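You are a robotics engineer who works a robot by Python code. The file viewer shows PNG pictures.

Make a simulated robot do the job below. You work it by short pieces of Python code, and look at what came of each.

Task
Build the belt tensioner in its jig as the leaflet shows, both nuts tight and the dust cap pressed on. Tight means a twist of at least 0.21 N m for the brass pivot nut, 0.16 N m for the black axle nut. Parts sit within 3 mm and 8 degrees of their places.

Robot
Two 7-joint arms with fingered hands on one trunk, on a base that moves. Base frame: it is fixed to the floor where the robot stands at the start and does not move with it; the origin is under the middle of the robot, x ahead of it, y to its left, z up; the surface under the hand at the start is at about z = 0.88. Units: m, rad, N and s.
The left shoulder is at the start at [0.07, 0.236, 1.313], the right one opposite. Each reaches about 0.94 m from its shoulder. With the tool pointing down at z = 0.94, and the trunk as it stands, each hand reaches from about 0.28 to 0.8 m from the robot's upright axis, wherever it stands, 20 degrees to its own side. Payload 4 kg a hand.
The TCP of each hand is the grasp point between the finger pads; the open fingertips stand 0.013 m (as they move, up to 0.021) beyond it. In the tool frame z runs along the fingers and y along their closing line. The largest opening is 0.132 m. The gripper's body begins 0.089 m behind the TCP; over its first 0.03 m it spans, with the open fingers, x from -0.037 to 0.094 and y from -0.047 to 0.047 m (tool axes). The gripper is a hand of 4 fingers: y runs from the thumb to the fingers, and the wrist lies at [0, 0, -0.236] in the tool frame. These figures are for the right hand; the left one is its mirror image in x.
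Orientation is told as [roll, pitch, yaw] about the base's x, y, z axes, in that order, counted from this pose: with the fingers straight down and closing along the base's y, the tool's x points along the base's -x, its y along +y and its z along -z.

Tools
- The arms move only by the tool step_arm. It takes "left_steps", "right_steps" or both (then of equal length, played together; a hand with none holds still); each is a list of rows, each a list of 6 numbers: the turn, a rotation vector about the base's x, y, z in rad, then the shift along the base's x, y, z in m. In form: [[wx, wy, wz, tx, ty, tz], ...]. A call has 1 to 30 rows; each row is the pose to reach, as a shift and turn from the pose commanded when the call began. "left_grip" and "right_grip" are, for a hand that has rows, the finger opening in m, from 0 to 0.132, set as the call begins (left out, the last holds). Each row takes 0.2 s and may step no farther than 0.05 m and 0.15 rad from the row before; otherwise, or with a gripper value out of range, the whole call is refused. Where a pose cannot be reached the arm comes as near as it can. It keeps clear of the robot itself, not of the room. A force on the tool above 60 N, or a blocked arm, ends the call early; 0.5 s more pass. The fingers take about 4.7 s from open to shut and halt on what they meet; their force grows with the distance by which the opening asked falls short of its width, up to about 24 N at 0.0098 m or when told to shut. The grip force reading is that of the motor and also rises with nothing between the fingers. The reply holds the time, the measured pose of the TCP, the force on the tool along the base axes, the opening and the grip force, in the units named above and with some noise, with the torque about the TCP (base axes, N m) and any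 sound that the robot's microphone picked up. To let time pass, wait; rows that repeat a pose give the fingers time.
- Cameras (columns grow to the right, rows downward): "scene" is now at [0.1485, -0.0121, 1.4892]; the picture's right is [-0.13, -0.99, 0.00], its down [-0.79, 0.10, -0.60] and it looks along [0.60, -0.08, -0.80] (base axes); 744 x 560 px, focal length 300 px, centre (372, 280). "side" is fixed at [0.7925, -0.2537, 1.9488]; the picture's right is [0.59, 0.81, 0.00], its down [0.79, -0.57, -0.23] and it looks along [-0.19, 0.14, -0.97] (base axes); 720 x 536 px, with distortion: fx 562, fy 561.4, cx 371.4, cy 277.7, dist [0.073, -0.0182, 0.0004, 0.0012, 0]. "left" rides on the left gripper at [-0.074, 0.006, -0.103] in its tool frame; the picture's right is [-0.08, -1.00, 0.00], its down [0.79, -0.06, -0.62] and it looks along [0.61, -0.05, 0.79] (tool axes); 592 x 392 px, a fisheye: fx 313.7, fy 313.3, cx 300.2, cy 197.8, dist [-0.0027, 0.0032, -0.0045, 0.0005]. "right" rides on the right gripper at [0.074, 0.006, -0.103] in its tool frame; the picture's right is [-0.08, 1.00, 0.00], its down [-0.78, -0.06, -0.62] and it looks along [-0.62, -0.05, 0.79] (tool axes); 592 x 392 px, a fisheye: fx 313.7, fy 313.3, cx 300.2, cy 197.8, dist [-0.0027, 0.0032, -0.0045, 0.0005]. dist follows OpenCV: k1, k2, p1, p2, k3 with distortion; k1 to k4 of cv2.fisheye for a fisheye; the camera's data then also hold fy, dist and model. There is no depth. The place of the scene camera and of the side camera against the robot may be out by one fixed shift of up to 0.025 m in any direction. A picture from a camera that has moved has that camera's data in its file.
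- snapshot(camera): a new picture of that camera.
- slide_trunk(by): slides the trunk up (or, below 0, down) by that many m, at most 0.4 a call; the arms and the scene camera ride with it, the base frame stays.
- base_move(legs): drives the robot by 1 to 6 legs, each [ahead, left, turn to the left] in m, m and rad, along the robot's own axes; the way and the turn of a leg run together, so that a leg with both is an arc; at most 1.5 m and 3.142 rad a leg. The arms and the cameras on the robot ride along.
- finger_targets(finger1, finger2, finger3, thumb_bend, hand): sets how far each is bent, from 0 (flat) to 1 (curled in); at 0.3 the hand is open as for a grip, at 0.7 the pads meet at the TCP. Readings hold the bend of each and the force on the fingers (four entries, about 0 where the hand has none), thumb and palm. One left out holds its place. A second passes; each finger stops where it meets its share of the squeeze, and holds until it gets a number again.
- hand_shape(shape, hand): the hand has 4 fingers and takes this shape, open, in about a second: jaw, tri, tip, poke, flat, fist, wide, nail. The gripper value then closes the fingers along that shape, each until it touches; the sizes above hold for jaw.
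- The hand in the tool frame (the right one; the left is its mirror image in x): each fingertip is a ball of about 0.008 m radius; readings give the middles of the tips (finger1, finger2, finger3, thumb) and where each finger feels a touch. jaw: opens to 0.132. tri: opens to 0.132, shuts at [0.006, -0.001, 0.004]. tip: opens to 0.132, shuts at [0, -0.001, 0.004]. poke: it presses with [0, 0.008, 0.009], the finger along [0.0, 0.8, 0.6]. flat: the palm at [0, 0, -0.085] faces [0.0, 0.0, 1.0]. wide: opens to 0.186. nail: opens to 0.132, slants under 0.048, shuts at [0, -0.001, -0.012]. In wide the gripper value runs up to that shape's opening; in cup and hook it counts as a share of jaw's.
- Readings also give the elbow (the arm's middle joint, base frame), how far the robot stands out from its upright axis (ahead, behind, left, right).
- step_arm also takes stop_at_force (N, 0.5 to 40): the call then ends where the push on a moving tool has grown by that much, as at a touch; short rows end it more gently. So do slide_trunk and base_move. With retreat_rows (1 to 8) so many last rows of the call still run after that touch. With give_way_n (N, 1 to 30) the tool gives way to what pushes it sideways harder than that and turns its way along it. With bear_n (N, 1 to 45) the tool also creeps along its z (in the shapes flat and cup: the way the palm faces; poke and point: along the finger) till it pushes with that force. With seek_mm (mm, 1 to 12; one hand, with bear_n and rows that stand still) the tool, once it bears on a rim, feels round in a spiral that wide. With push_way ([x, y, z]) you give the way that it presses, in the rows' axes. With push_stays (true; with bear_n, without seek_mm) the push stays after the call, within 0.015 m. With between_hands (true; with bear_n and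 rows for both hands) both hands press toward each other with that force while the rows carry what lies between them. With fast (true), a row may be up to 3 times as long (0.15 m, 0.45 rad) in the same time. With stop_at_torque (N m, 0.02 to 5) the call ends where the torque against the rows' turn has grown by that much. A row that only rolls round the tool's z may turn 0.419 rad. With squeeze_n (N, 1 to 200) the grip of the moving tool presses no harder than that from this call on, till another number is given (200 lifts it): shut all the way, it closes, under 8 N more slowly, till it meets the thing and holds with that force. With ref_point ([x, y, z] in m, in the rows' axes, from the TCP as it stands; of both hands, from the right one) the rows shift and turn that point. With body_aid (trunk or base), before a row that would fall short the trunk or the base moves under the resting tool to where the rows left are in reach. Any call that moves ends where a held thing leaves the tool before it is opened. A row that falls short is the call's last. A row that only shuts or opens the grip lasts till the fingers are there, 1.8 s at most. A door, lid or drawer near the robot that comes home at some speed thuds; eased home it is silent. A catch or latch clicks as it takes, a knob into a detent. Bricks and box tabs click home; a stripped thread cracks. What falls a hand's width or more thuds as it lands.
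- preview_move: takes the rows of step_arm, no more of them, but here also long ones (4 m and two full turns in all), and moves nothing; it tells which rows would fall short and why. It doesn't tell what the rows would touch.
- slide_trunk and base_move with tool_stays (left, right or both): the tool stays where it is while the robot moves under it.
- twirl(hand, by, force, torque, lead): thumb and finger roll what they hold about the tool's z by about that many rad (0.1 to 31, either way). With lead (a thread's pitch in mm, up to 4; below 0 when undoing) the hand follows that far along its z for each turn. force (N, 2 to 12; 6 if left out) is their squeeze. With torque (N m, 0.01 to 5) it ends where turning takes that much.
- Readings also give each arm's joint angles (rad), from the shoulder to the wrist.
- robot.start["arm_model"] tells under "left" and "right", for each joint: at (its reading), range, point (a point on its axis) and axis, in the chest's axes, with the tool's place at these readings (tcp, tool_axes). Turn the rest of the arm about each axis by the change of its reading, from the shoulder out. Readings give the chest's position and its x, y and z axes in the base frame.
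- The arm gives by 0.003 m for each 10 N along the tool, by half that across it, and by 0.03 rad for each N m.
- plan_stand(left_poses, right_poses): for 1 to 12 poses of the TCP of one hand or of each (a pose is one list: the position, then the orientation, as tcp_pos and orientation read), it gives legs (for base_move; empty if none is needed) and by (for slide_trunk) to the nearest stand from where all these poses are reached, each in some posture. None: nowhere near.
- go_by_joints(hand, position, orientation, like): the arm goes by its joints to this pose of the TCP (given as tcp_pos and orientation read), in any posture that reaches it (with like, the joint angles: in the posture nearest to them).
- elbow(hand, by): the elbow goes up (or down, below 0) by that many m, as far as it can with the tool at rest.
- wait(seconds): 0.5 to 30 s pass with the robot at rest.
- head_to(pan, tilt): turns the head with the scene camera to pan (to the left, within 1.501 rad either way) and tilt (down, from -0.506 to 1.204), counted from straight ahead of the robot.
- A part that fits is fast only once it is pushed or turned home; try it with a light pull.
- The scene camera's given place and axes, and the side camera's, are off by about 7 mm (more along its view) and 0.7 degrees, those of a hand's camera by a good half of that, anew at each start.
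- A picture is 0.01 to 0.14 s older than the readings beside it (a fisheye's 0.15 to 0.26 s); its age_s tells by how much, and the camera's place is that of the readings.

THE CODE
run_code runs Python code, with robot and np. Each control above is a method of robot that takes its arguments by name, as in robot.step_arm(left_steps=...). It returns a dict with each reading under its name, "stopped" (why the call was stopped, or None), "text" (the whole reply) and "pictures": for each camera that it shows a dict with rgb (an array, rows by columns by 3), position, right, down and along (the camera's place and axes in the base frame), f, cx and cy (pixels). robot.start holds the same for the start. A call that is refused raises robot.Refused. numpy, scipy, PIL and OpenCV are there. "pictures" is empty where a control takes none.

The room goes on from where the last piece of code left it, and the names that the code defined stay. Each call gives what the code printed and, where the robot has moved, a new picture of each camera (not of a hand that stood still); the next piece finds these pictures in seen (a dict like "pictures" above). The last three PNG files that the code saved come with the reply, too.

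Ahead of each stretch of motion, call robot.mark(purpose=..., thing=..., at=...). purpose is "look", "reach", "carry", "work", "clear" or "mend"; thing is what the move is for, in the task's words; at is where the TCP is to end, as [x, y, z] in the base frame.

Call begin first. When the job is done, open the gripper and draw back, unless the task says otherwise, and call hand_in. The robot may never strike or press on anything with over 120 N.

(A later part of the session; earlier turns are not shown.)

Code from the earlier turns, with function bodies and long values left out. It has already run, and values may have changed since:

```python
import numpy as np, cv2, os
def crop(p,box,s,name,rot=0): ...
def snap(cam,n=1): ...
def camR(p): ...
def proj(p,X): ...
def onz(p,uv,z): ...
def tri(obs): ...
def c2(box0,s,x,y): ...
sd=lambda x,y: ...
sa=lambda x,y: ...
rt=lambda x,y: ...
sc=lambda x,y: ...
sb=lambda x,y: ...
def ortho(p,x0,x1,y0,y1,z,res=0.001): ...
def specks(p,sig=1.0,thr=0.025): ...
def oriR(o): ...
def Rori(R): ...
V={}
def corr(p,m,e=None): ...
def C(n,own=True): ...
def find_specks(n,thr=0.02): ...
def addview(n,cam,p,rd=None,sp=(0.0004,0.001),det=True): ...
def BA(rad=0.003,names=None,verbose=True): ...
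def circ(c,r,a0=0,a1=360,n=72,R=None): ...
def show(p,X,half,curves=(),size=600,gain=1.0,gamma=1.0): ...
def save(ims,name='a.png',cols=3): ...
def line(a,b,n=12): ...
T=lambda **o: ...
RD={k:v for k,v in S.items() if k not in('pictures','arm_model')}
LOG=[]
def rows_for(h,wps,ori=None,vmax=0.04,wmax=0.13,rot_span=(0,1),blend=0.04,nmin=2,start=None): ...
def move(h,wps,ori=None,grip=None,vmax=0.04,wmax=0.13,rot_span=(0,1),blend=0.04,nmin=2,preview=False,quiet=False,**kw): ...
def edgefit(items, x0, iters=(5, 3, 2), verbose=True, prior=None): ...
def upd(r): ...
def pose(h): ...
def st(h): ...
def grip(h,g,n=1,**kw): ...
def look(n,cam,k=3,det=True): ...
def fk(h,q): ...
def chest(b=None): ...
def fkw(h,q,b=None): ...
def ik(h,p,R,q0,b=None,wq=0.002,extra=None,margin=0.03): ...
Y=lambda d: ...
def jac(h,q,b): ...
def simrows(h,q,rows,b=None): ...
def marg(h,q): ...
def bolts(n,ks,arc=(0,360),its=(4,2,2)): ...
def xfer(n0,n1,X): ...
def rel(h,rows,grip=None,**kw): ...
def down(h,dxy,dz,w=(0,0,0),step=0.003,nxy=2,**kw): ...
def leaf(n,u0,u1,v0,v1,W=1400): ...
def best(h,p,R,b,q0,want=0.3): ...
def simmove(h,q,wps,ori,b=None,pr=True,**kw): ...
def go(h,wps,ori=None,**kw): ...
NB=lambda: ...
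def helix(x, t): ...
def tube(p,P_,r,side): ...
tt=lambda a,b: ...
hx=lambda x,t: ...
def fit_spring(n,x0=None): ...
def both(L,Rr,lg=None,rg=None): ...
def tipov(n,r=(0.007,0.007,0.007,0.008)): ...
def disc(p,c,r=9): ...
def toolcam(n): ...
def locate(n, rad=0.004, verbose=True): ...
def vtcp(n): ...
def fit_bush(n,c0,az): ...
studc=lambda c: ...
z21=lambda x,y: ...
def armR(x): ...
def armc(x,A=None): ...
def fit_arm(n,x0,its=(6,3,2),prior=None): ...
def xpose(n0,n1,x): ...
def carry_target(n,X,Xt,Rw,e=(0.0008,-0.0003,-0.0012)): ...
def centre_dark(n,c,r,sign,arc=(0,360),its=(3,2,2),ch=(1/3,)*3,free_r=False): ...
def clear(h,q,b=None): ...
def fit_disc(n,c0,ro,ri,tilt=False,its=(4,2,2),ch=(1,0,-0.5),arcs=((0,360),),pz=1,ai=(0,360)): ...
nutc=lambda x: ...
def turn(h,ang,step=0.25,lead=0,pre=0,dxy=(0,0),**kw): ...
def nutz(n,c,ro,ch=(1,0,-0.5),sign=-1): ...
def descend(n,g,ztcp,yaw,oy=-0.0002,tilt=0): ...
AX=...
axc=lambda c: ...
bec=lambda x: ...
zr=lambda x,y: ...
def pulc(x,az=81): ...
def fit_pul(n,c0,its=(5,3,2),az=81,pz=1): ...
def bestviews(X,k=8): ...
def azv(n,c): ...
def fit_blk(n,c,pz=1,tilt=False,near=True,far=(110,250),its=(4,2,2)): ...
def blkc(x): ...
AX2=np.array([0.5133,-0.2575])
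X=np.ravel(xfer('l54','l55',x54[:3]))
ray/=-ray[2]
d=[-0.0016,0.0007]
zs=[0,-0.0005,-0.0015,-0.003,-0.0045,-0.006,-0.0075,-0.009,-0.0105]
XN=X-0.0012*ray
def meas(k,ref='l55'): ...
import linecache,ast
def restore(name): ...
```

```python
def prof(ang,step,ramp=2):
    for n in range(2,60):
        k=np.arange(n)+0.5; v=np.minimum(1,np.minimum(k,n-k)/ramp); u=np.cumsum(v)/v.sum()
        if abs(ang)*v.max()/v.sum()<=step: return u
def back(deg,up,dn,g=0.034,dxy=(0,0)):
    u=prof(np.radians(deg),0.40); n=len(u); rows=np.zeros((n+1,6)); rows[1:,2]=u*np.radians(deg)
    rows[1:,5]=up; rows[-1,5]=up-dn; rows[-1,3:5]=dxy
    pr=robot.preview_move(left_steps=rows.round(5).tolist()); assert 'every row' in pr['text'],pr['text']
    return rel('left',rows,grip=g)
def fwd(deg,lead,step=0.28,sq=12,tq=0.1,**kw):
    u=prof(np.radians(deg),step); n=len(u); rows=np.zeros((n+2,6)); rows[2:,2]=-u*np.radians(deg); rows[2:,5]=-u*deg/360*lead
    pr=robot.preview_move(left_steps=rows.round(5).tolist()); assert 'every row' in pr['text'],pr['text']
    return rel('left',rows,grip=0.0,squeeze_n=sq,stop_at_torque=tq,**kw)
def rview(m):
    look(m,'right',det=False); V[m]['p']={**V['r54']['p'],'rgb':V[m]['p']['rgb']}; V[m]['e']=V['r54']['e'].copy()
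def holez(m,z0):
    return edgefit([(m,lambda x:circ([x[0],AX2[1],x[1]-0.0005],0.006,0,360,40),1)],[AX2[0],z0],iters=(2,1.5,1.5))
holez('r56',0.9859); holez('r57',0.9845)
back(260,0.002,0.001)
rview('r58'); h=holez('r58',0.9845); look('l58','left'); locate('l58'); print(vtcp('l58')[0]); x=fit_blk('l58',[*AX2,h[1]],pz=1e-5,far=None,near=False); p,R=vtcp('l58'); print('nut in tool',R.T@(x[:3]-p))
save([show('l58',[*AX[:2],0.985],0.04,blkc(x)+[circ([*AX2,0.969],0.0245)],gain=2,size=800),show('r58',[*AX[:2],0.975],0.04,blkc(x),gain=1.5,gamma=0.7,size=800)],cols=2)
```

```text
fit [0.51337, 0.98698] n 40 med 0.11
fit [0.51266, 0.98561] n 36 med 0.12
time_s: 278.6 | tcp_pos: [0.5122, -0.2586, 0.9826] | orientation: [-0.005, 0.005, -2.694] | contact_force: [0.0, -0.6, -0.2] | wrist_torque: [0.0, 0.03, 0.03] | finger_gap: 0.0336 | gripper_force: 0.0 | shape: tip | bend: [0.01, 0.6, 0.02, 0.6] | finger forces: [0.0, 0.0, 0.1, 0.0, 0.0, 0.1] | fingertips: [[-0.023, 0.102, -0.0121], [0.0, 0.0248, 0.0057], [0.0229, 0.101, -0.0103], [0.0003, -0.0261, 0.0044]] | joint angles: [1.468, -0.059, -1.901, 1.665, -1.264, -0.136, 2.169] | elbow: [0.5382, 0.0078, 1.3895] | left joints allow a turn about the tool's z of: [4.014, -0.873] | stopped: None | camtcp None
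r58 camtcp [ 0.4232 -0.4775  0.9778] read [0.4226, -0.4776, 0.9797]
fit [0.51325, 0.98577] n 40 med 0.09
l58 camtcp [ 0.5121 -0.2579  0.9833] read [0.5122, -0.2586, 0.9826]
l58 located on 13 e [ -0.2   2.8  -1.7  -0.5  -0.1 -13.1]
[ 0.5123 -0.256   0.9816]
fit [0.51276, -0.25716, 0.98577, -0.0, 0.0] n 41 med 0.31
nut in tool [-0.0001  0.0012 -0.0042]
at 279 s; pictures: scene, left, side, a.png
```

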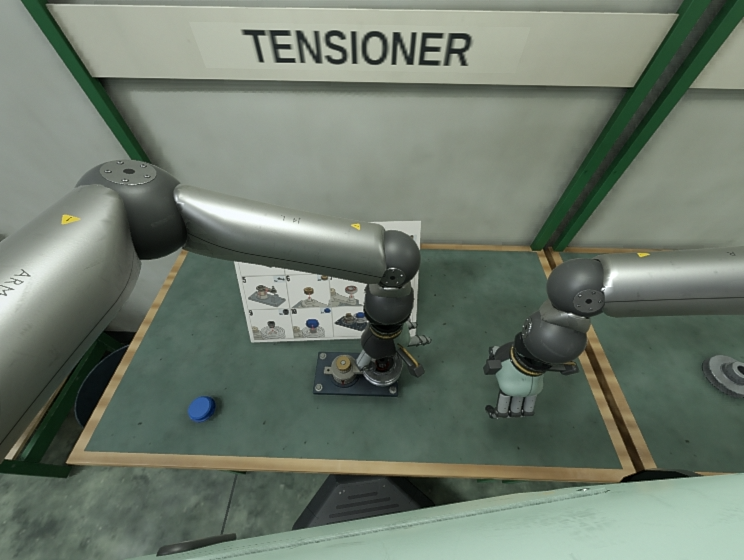

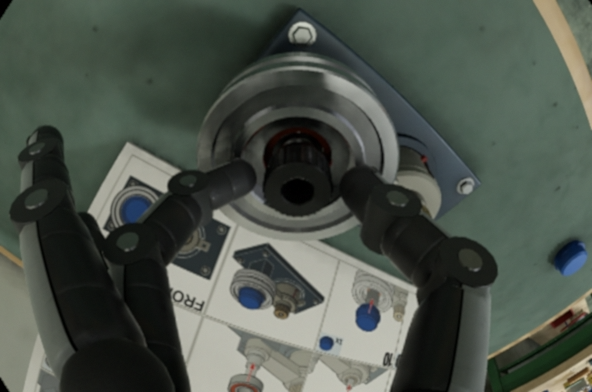

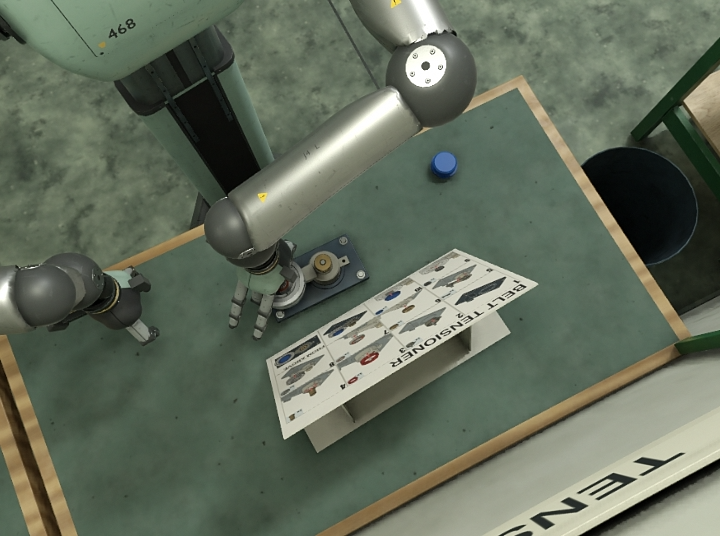

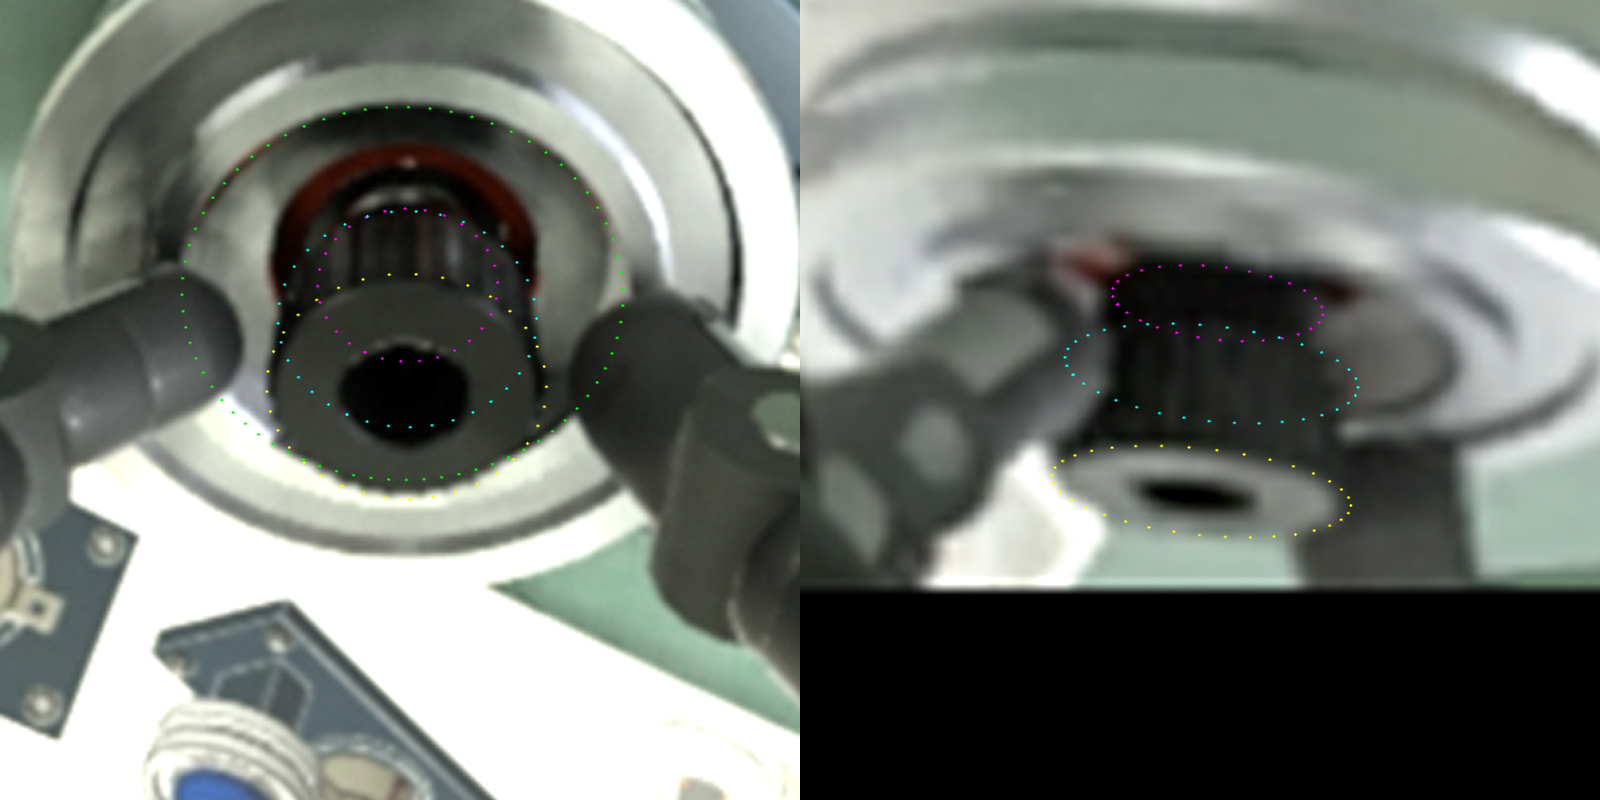

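```python
def check(k,z0,pic=True):
    rview(f'r{k}'); h=holez(f'r{k}',z0); n=f'l{k}'; look(n,'left'); locate(n)
    x=fit_blk(n,[*AX2,h[1]-0.001],pz=1e-5,far=None,near=False); p,R=vtcp(n); print('TOP',round(h[1]-0.001,5),'tcp',p,'nut in tool',R.T@(x[:3]-p))
    if pic: save([show(n,[*AX[:2],0.98],0.04,blkc(x)[2:],gain=2,size=800),show(f'r{k}',[*AX[:2],0.975],0.04,blkc(x)[2:],gain=1.5,gamma=0.7,size=800)],cols=2)
    return h[1],x[:3]-p
r=fwd(260,0.0016); assert r['stopped'] is None
back(260,0.0022,0.0005)
hz,dv=check(59,0.9846,pic=False)
assert 0.9835<hz<0.9855
r=fwd(260,0.0016); assert r['stopped'] is None
back(260,0.0018,0.0008)
hz,dv=check(60,hz-0.0012)
```

```text
time_s: 283.7 | tcp_pos: [0.5125, -0.2581, 0.9825] | orientation: [0.002, 0.01, -0.95] | contact_force: [-0.9, -0.2, 0.2] | wrist_torque: [0.0, 0.01, 0.0] | finger_gap: 0.022 | gripper_force: 12.4 | shape: tip | bend: [0.26, 0.63, 0.26, 0.63] | finger forces: [0.0, 11.7, 0.0, 0.0, 12.4, 0.1] | fingertips: [[-0.0224, 0.0783, 0.0037], [0.0002, 0.019, 0.005], [0.023, 0.0782, 0.0043], [0.0, -0.0196, 0.0047]] | touch: [-, [0.0004, 0.0138, 0.0053], -, [-0.0003, -0.0133, 0.0044]] | joint angles: [1.698, -0.178, -2.166, 1.703, -0.951, 0.051, -2.232] | elbow: [0.5332, -0.0262, 1.4612] | left joints allow a turn about the tool's z of: [0.873, -5.411] | stopped: None | camtcp None
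time_s: 288.2 | tcp_pos: [0.5115, -0.2575, 0.9832] | orientation: [-0.002, 0.002, -2.699] | contact_force: [0.7, 0.7, -1.0] | wrist_torque: [-0.01, -0.01, -0.02] | finger_gap: 0.0336 | gripper_force: 0.1 | shape: tip | bend: [0.01, 0.6, 0.01, 0.6] | finger forces: [0.1, 0.1, 0.0, 0.0, 0.0, 0.0] | fingertips: [[-0.0233, 0.102, -0.0122], [-0.0002, 0.0257, 0.0047], [0.0226, 0.1027, -0.0115], [-0.0001, -0.0271, 0.0042]] | joint angles: [1.499, -0.066, -1.934, 1.676, -1.222, -0.112, 2.183] | elbow: [0.5393, 0.0018, 1.3992] | left joints allow a turn about the tool's z of: [3.665, -0.873] | stopped: None | camtcp None
r59 camtcp [ 0.4231 -0.4776  0.9777] read [0.4224, -0.4776, 0.9796]
fit [0.5129, 0.98476] n 40 med 0.09
l59 camtcp [ 0.5114 -0.259   0.9823] read [0.5115, -0.2575, 0.9832]
l59 located on 7 e [ 0.5  2.2  0.2  0.2 -0.1 -2.1]
fit [0.51186, -0.25775, 0.98376, -0.0, 0.0] n 41 med 0.22
TOP 0.98376 tcp [ 0.512  -0.2569  0.9825] nut in tool [-0.0005  0.0007 -0.0013]
time_s: 293.3 | tcp_pos: [0.5108, -0.2573, 0.9818] | orientation: [0.0, 0.006, -0.954] | contact_force: [-1.9, 0.2, -1.0] | wrist_torque: [-0.01, -0.01, -0.01] | finger_gap: 0.023 | gripper_force: 12.2 | shape: tip | bend: [0.26, 0.63, 0.26, 0.63] | finger forces: [0.0, 10.5, 0.1, 0.0, 11.4, 0.0] | fingertips: [[-0.0225, 0.0786, 0.0039], [-0.0002, 0.0187, 0.005], [0.0224, 0.078, 0.0039], [0.0001, -0.0198, 0.0033]] | touch: [-, [0.0017, 0.0143, 0.0049], -, [-0.001, -0.0137, 0.0023]] | joint angles: [1.712, -0.182, -2.178, 1.712, -0.93, 0.058, -2.225] | elbow: [0.5352, -0.0288, 1.4625] | left joints allow a turn about the tool's z of: [0.873, -5.411] | stopped: None | camtcp None
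time_s: 297.5 | tcp_pos: [0.5117, -0.259, 0.9826] | orientation: [-0.002, 0.001, -2.696] | contact_force: [0.8, -0.3, -0.5] | wrist_torque: [-0.02, -0.01, -0.05] | finger_gap: 0.0338 | gripper_force: 0.1 | shape: tip | bend: [0.01, 0.6, 0.01, 0.59] | finger forces: [0.1, 0.0, 0.0, 0.0, 0.0, 0.0] | fingertips: [[-0.0228, 0.1025, -0.0123], [0.0003, 0.0235, 0.005], [0.023, 0.1026, -0.0119], [0.0002, -0.0271, 0.0024]] | joint angles: [1.463, -0.054, -1.885, 1.667, -1.278, -0.14, 2.166] | elbow: [0.5372, 0.01, 1.3822] | left joints allow a turn about the tool's z of: [4.014, -0.873] | stopped: None | camtcp None
r60 camtcp [ 0.4234 -0.4772  0.9778] read [0.4227, -0.4772, 0.9797]
fit [0.51308, 0.98282] n 40 med 0.11
l60 camtcp [ 0.5116 -0.2592  0.9827] read [0.5117, -0.259, 0.9826]
l60 located on 5 e [ -3.    1.7  -1.2   0.1   0.2 -11.8]
fit [0.50879, -0.25831, 0.98182, -0.0, 0.0] n 41 med 0.15
TOP 0.98182 tcp [ 0.509  -0.2582  0.9814] nut in tool [-0.0002  0.     -0.0004]
at 298 s; pictures: scene, side, a.png
```

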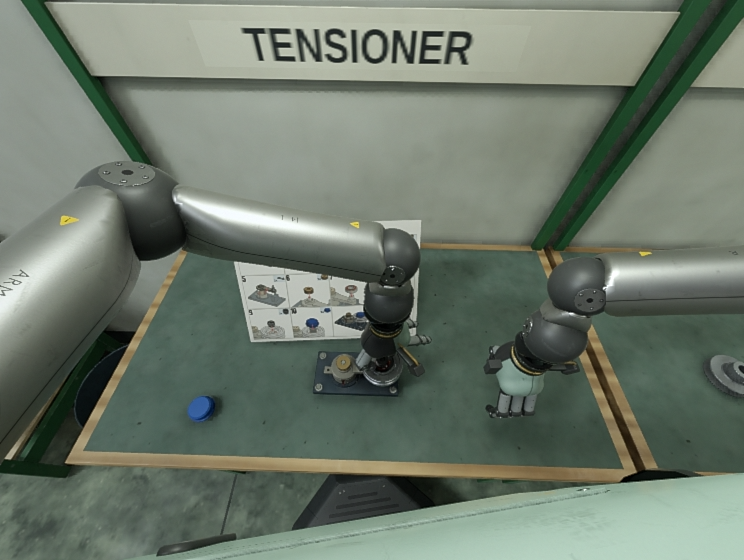

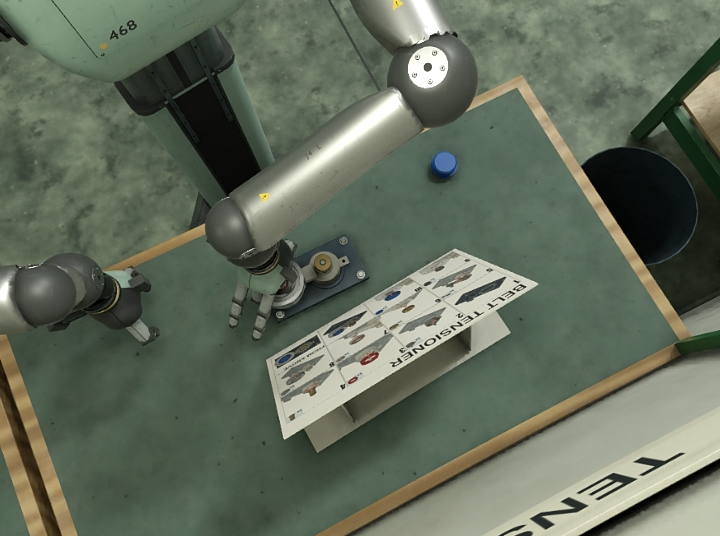

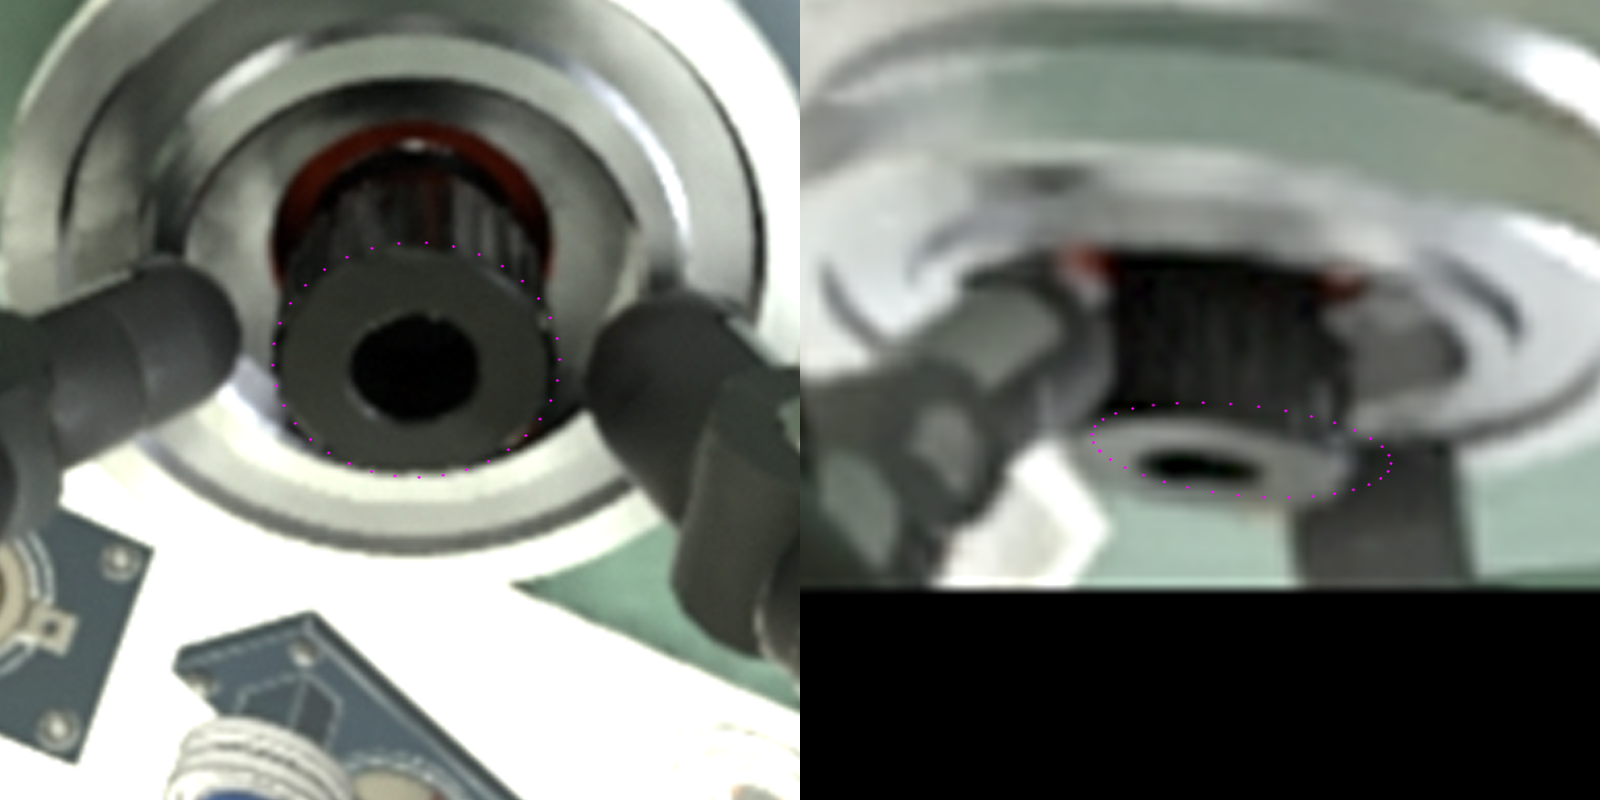

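```python
print([(r['time_s'],r['chest position'][2],r['trunk travel left (down, up)']) for r in LOG[-10:]])
def reg(m,ref='r54'):
    g=lambda n:cv2.cvtColor(V[n]['p']['rgb'].astype(np.uint8),cv2.COLOR_RGB2GRAY).astype(np.float32)
    a,b=g(ref),g(m); mask=np.zeros(a.shape,np.uint8); mask[268:345,205:305]=1
    hp=lambda z:cv2.GaussianBlur(z,(0,0),0.8)-cv2.GaussianBlur(z,(0,0),3)
    cc,W=cv2.findTransformECC(hp(a),hp(b),np.eye(2,3,dtype=np.float32),cv2.MOTION_TRANSLATION,(3,100,1e-6),mask,1)
    V[m]['p']['cx']=V[ref]['p']['cx']+W[0,2]; V[m]['p']['cy']=V[ref]['p']['cy']+W[1,2]; print(m,round(cc,2),W[:,2].round(2),end=' ')
for m,z in (('r56',0.987),('r57',0.9857),('r58',0.9857),('r59',0.9847),('r60',0.9832)):
    reg(m); holez(m,z)
save([show(m,[*AX[:2],0.972],0.03,[circ([*AX2,0.969],0.0245)],gain=1.5,gamma=0.7,size=500) for m in ('r56','r58','r59','r60')],cols=4)
```

```text
[(263.9, 1.4339, [-0.914, 0.026]), (266.8, 1.435, [-0.914, 0.026]), (267.8, 1.435, [-0.914, 0.026]), (269.9, 1.4349, [-0.914, 0.026]), (274.3, 1.4347, [-0.914, 0.026]), (278.6, 1.4328, [-0.914, 0.026]), (283.7, 1.4347, [-0.914, 0.026]), (288.2, 1.4338, [-0.914, 0.026]), (293.3, 1.4348, [-0.914, 0.026]), (297.5, 1.4308, [-0.914, 0.026])]
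r56 0.98 [ 0.06 -0.08] fit [0.51341, 0.98706] n 40 med 0.1
r57 0.97 [-0.05 -0.37] fit [0.51256, 0.98601] n 36 med 0.12
r58 0.99 [-0.11 -0.11] fit [0.51315, 0.98587] n 40 med 0.1
r59 0.98 [ 0.02 -0.04] fit [0.51294, 0.98479] n 40 med 0.09
r60 0.96 [ 0.29 -0.55] fit [0.51332, 0.98342] n 40 med 0.1
at 298 s; pictures: a.png
```

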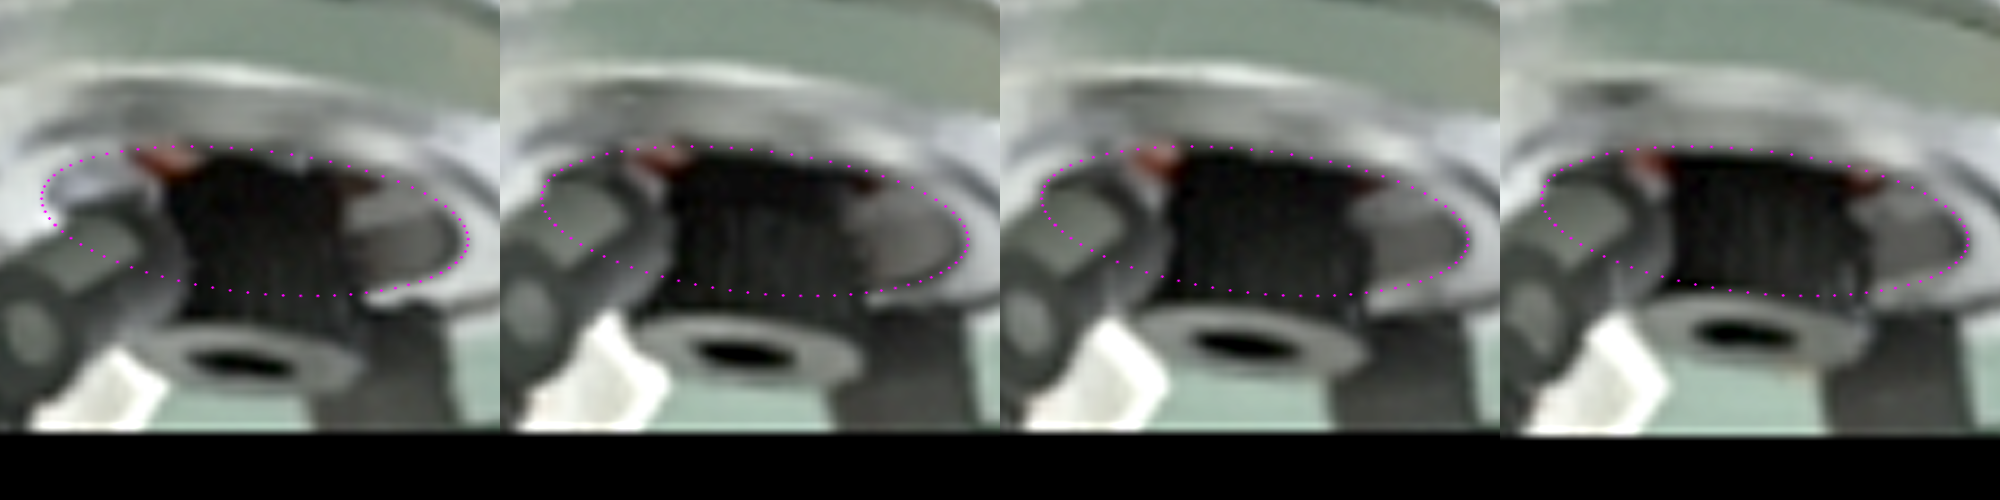

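```python
def check(k,z0,pic=True):
    rview(f'r{k}'); reg(f'r{k}'); h=holez(f'r{k}',z0); n=f'l{k}'; look(n,'left',det=False)
    a=azv(n,np.array([*AX2,0.96]))
    c0=[AX2[0]-0.0005,AX2[1]-0.0015,0.969]
    pf=edgefit([(n,lambda x:circ(x[:3],0.045,a-100,a-55,20),-1),(n,lambda x:circ(x[:3],0.045,a+55,a+95,20),-1),(n,lambda x:circ(x[:3],0.045,a+150,a+212,24),-1)],c0,iters=(5,3,2))
    V[n]['e']=np.r_[np.array([*AX2,0.968])-pf,0,0,0]
    x=fit_blk(n,[*AX2,h[1]-0.001],pz=1e-5,far=None,near=False); p,R=vtcp(n); print('TOP',round(h[1]-0.001,5),'tcp',p,'nut in tool',R.T@(x[:3]-p))
    if pic: save([show(n,[*AX[:2],0.975],0.05,blkc(x)[2:]+[circ([*AX2,0.968],0.045)],gain=1.5,size=800),show(f'r{k}',[*AX[:2],0.975],0.04,blkc(x)[2:],gain=1.5,gamma=0.7,size=800)],cols=2)
    return h[1],x[:3]-p
r=fwd(260,0.0015); assert r['stopped'] is None
def back(deg,up,dn,g=0.034,dxy=(0,0)):
    u=prof(np.radians(deg),0.38,ramp=3); n=len(u); rows=np.zeros((n+1,6)); rows[1:,2]=u*np.radians(deg)
    rows[1:,5]=up; rows[-1,5]=up-dn; rows[-1,3:5]=dxy
    pr=robot.preview_move(left_steps=rows.round(5).tolist()); assert 'every row' in pr['text'],pr['text']
    return rel('left',rows,grip=g)
back(260,0.0016,0.0007)
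hz,dv=check(61,0.9822)
```

```text
time_s: 303.5 | tcp_pos: [0.5113, -0.2584, 0.9812] | orientation: [0.002, 0.012, -0.95] | contact_force: [1.7, 2.2, -0.1] | wrist_torque: [0.02, -0.05, 0.03] | finger_gap: 0.0236 | gripper_force: 12.1 | shape: tip | bend: [0.26, 0.64, 0.17, 0.63] | finger forces: [0.0, 12.0, 0.1, 0.0, 9.4, 0.0] | fingertips: [[-0.0235, 0.0779, 0.0035], [-0.0001, 0.0194, 0.0046], [0.023, 0.0859, 0.0005], [0.0009, -0.0209, 0.0024]] | touch: [-, [0.0007, 0.0138, 0.0049], -, [0.001, -0.0135, 0.0033]] | joint angles: [1.707, -0.183, -2.175, 1.709, -0.939, 0.056, -2.224] | elbow: [0.5341, -0.0306, 1.4643] | left joints allow a turn about the tool's z of: [0.873, -5.411] | stopped: None | camtcp None
time_s: 308.0 | tcp_pos: [0.512, -0.2582, 0.9832] | orientation: [0.0, 0.009, -2.699] | contact_force: [-0.3, -0.3, -0.1] | wrist_torque: [0.0, -0.02, -0.02] | finger_gap: 0.036 | gripper_force: 0.0 | shape: tip | bend: [0.02, 0.6, 0.01, 0.59] | finger forces: [0.0, 0.0, 0.1, 0.0, 0.1, 0.0] | fingertips: [[-0.0226, 0.1007, -0.0101], [0.0001, 0.0247, 0.005], [0.0234, 0.1019, -0.0123], [0.0005, -0.026, 0.0037]] | joint angles: [1.449, -0.056, -1.888, 1.66, -1.276, -0.159, 2.161] | elbow: [0.5364, 0.008, 1.3836] | left joints allow a turn about the tool's z of: [4.014, -0.873] | stopped: None | camtcp None
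r61 camtcp [ 0.4234 -0.4774  0.9777] read [0.4227, -0.4774, 0.9796]
r61 0.96 [ 0.25 -0.37] fit [0.51271, 0.98218] n 40 med 0.11
l61 camtcp [ 0.511  -0.2602  0.9836] read [0.512, -0.2582, 0.9832]
fit [0.51277, -0.25939, 0.96753] n 36 med 0.21
fit [0.51311, -0.25743, 0.98118, 0.0, -0.0] n 41 med 0.22
TOP 0.98118 tcp [ 0.5116 -0.2583  0.984 ] nut in tool [ 0.0017 -0.0001  0.0029]
at 308 s; pictures: scene, side, a.png
```

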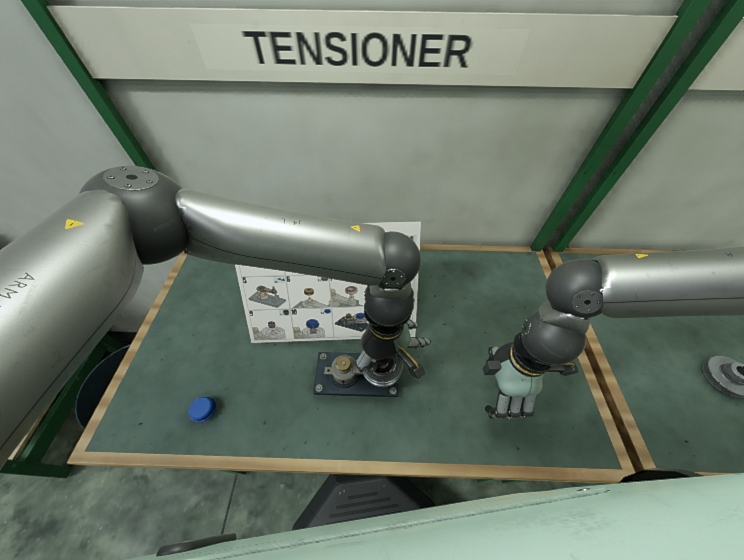

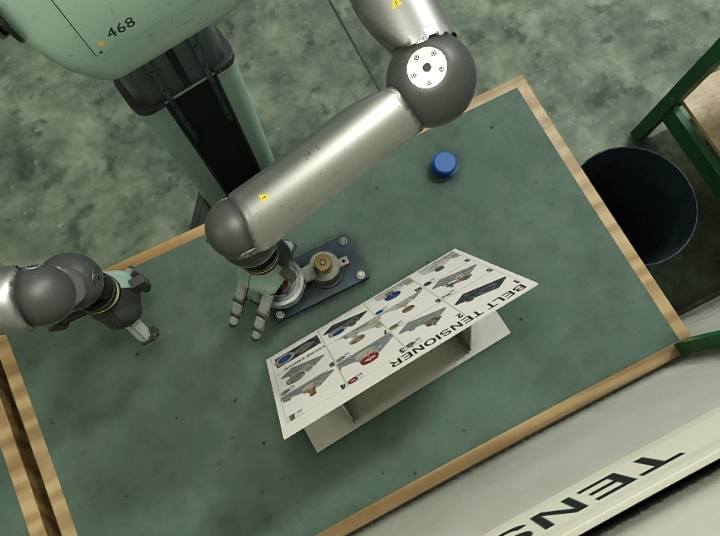

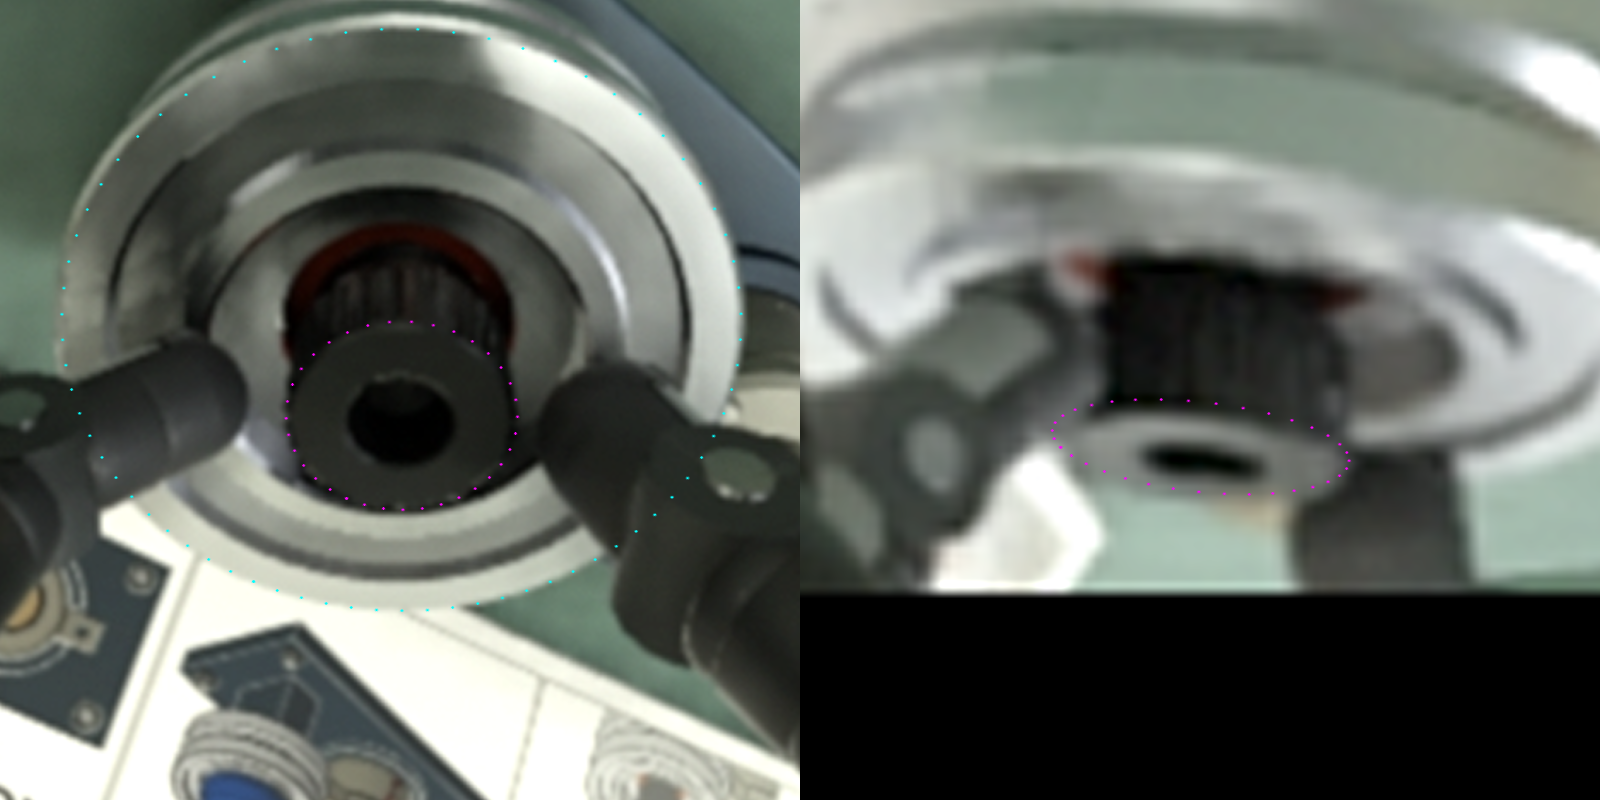

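```python
def fwd(deg,lead,step=0.28,sq=12,tq=0.1,d=(0,0,0),**kw):
    u=prof(np.radians(deg),step); n=len(u); rows=np.zeros((n+3,6)); rows[3:,2]=-u*np.radians(deg); rows[3:,5]=-u*deg/360*lead; rows[:,3:]+=d
    pr=robot.preview_move(left_steps=rows.round(5).tolist()); assert 'every row' in pr['text'],pr['text']
    return rel('left',rows,grip=0.0,squeeze_n=sq,stop_at_torque=tq,**kw)
r=fwd(260,0.0015,step=0.22,tq=0.09,d=(0.0006,0.0003,-0.0008))
if r['stopped'] is None:
    back(260,0.0020,0.0005)
hz,dv=check(62,0.981)
```

```text
time_s: 313.5 | tcp_pos: [0.5118, -0.2571, 0.9802] | orientation: [0.002, 0.007, -0.962] | contact_force: [0.5, 0.6, -0.5] | wrist_torque: [0.05, -0.01, 0.03] | finger_gap: 0.0252 | gripper_force: 12.0 | shape: tip | bend: [0.26, 0.64, 0.26, 0.62] | finger forces: [0.0, 10.5, 0.0, 0.0, 10.3, 0.0] | fingertips: [[-0.0234, 0.078, 0.0023], [0.0002, 0.0183, 0.0043], [0.0231, 0.0777, 0.0041], [0.0001, -0.0211, 0.003]] | touch: [-, [0.0, 0.0131, 0.0053], -, [0.0008, -0.0135, 0.0031]] | joint angles: [1.686, -0.169, -2.152, 1.705, -0.969, 0.038, -2.248] | elbow: [0.5329, -0.0271, 1.4567] | left joints allow a turn about the tool's z of: [0.873, -5.411] | stopped: None | camtcp None
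time_s: 318.4 | tcp_pos: [0.5128, -0.2571, 0.9822] | orientation: [-0.004, 0.002, -2.706] | contact_force: [0.2, -0.8, -0.2] | wrist_torque: [-0.03, -0.01, 0.02] | finger_gap: 0.0351 | gripper_force: 0.0 | shape: tip | bend: [0.02, 0.6, 0.02, 0.59] | finger forces: [0.0, 0.0, 0.0, 0.0, 0.1, 0.1] | fingertips: [[-0.0227, 0.1015, -0.0123], [-0.0002, 0.0247, 0.0048], [0.0229, 0.1009, -0.0114], [0.0005, -0.0273, 0.0031]] | joint angles: [1.491, -0.065, -1.923, 1.669, -1.234, -0.115, 2.168] | elbow: [0.5408, 0.0055, 1.3946] | left joints allow a turn about the tool's z of: [3.84, -0.873] | stopped: None | camtcp None
r62 camtcp [ 0.4232 -0.4776  0.9777] read [0.4225, -0.4776, 0.9796]
r62 0.97 [ 0.3  -0.33] fit [0.5129, 0.98099] n 40 med 0.11
l62 camtcp [ 0.5122 -0.2595  0.9822] read [0.5128, -0.2571, 0.9822]
fit [0.51238, -0.26085, 0.96834] n 41 med 0.16
fit [0.51272, -0.25707, 0.97999, 0.0, -0.0] n 37 med 0.33
TOP 0.97999 tcp [ 0.5131 -0.2561  0.9818] nut in tool [-0.0007  0.0007  0.0018]
at 318 s; pictures: scene, side, a.png
```

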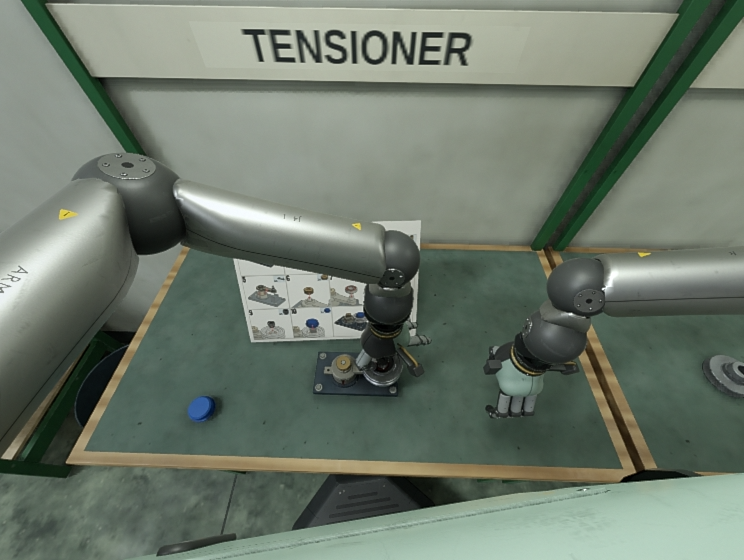

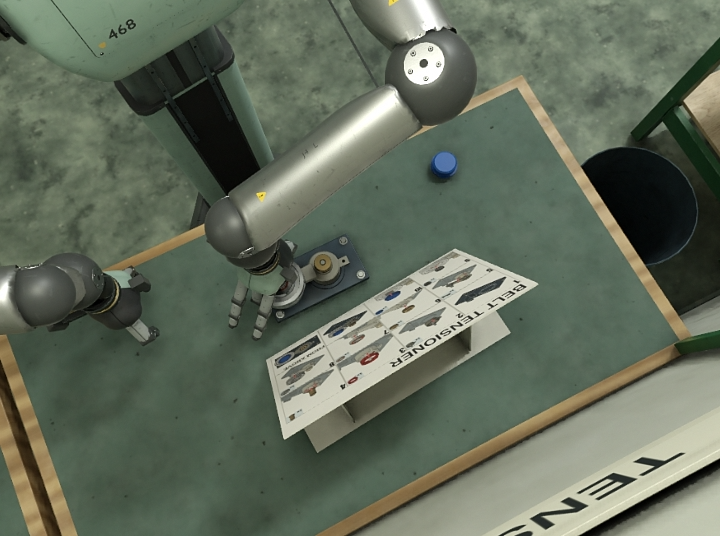

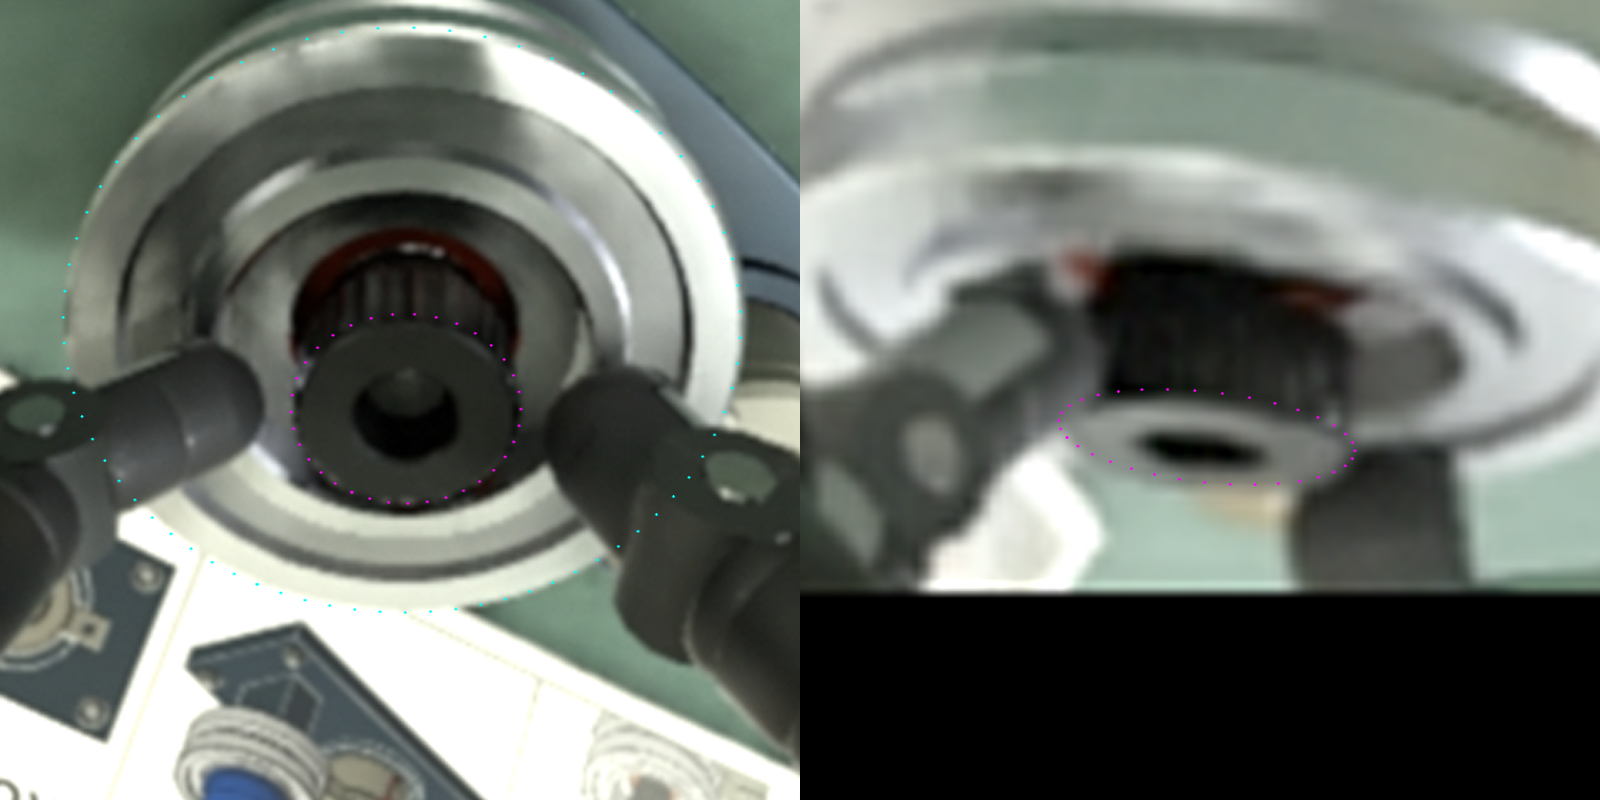

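```python
r=fwd(260,0.0015,step=0.185,sq=18,tq=0.09,d=(0,0,-0.0013))
if r['stopped'] is None and abs(RD['left_wrist_torque'][2])<0.07:
    back(260,0.0030,0.0003)
hz,dv=check(63,0.980)
```

```text
time_s: 322.6 | tcp_pos: [0.5119, -0.2573, 0.9816] | orientation: [0.008, 0.001, 1.143] | contact_force: [0.6, 1.6, 0.6] | wrist_torque: [0.02, -0.01, -0.11] | finger_gap: 0.0247 | gripper_force: 18.2 | shape: tip | bend: [0.27, 0.64, 0.27, 0.63] | finger forces: [0.0, 17.0, 0.1, 0.0, 17.0, 0.1] | fingertips: [[-0.0226, 0.077, 0.0033], [0.0, 0.0191, 0.0037], [0.0232, 0.0767, 0.0035], [-0.0001, -0.0203, 0.0031]] | touch: [-, [0.0007, 0.0142, 0.0039], -, [-0.0013, -0.0146, 0.0036]] | joint angles: [1.71, -0.175, -2.175, 1.717, -0.929, 0.054, -0.131] | elbow: [0.533, -0.0281, 1.462] | left joints allow a turn about the tool's z of: [1.92, -3.316] | stopped in row 19 (left hand): the torque grew by the amount asked; the commanded pose is now the measured one | stopped: stopped in row 19 (left hand): the torque grew by the amount asked; the commanded pose is now the measured one | camtcp None
r63 camtcp [ 0.4237 -0.4773  0.9778] read [0.4229, -0.4773, 0.9797]
r63 0.84 [-0.09  0.38] fit [0.51261, 0.98026] n 40 med 0.1
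l63 camtcp [ 0.513  -0.2582  0.98  ] read [0.5119, -0.2573, 0.9816]
fit [0.51213, -0.25966, 0.96762] n 36 med 0.12
fit [0.51323, -0.25637, 0.97926, -0.0, 0.0] n 34 med 0.19
TOP 0.97926 tcp [ 0.5141 -0.256   0.9804] nut in tool [0.0007 0.0007 0.0012]
at 323 s; pictures: scene, left, side, a.png
```

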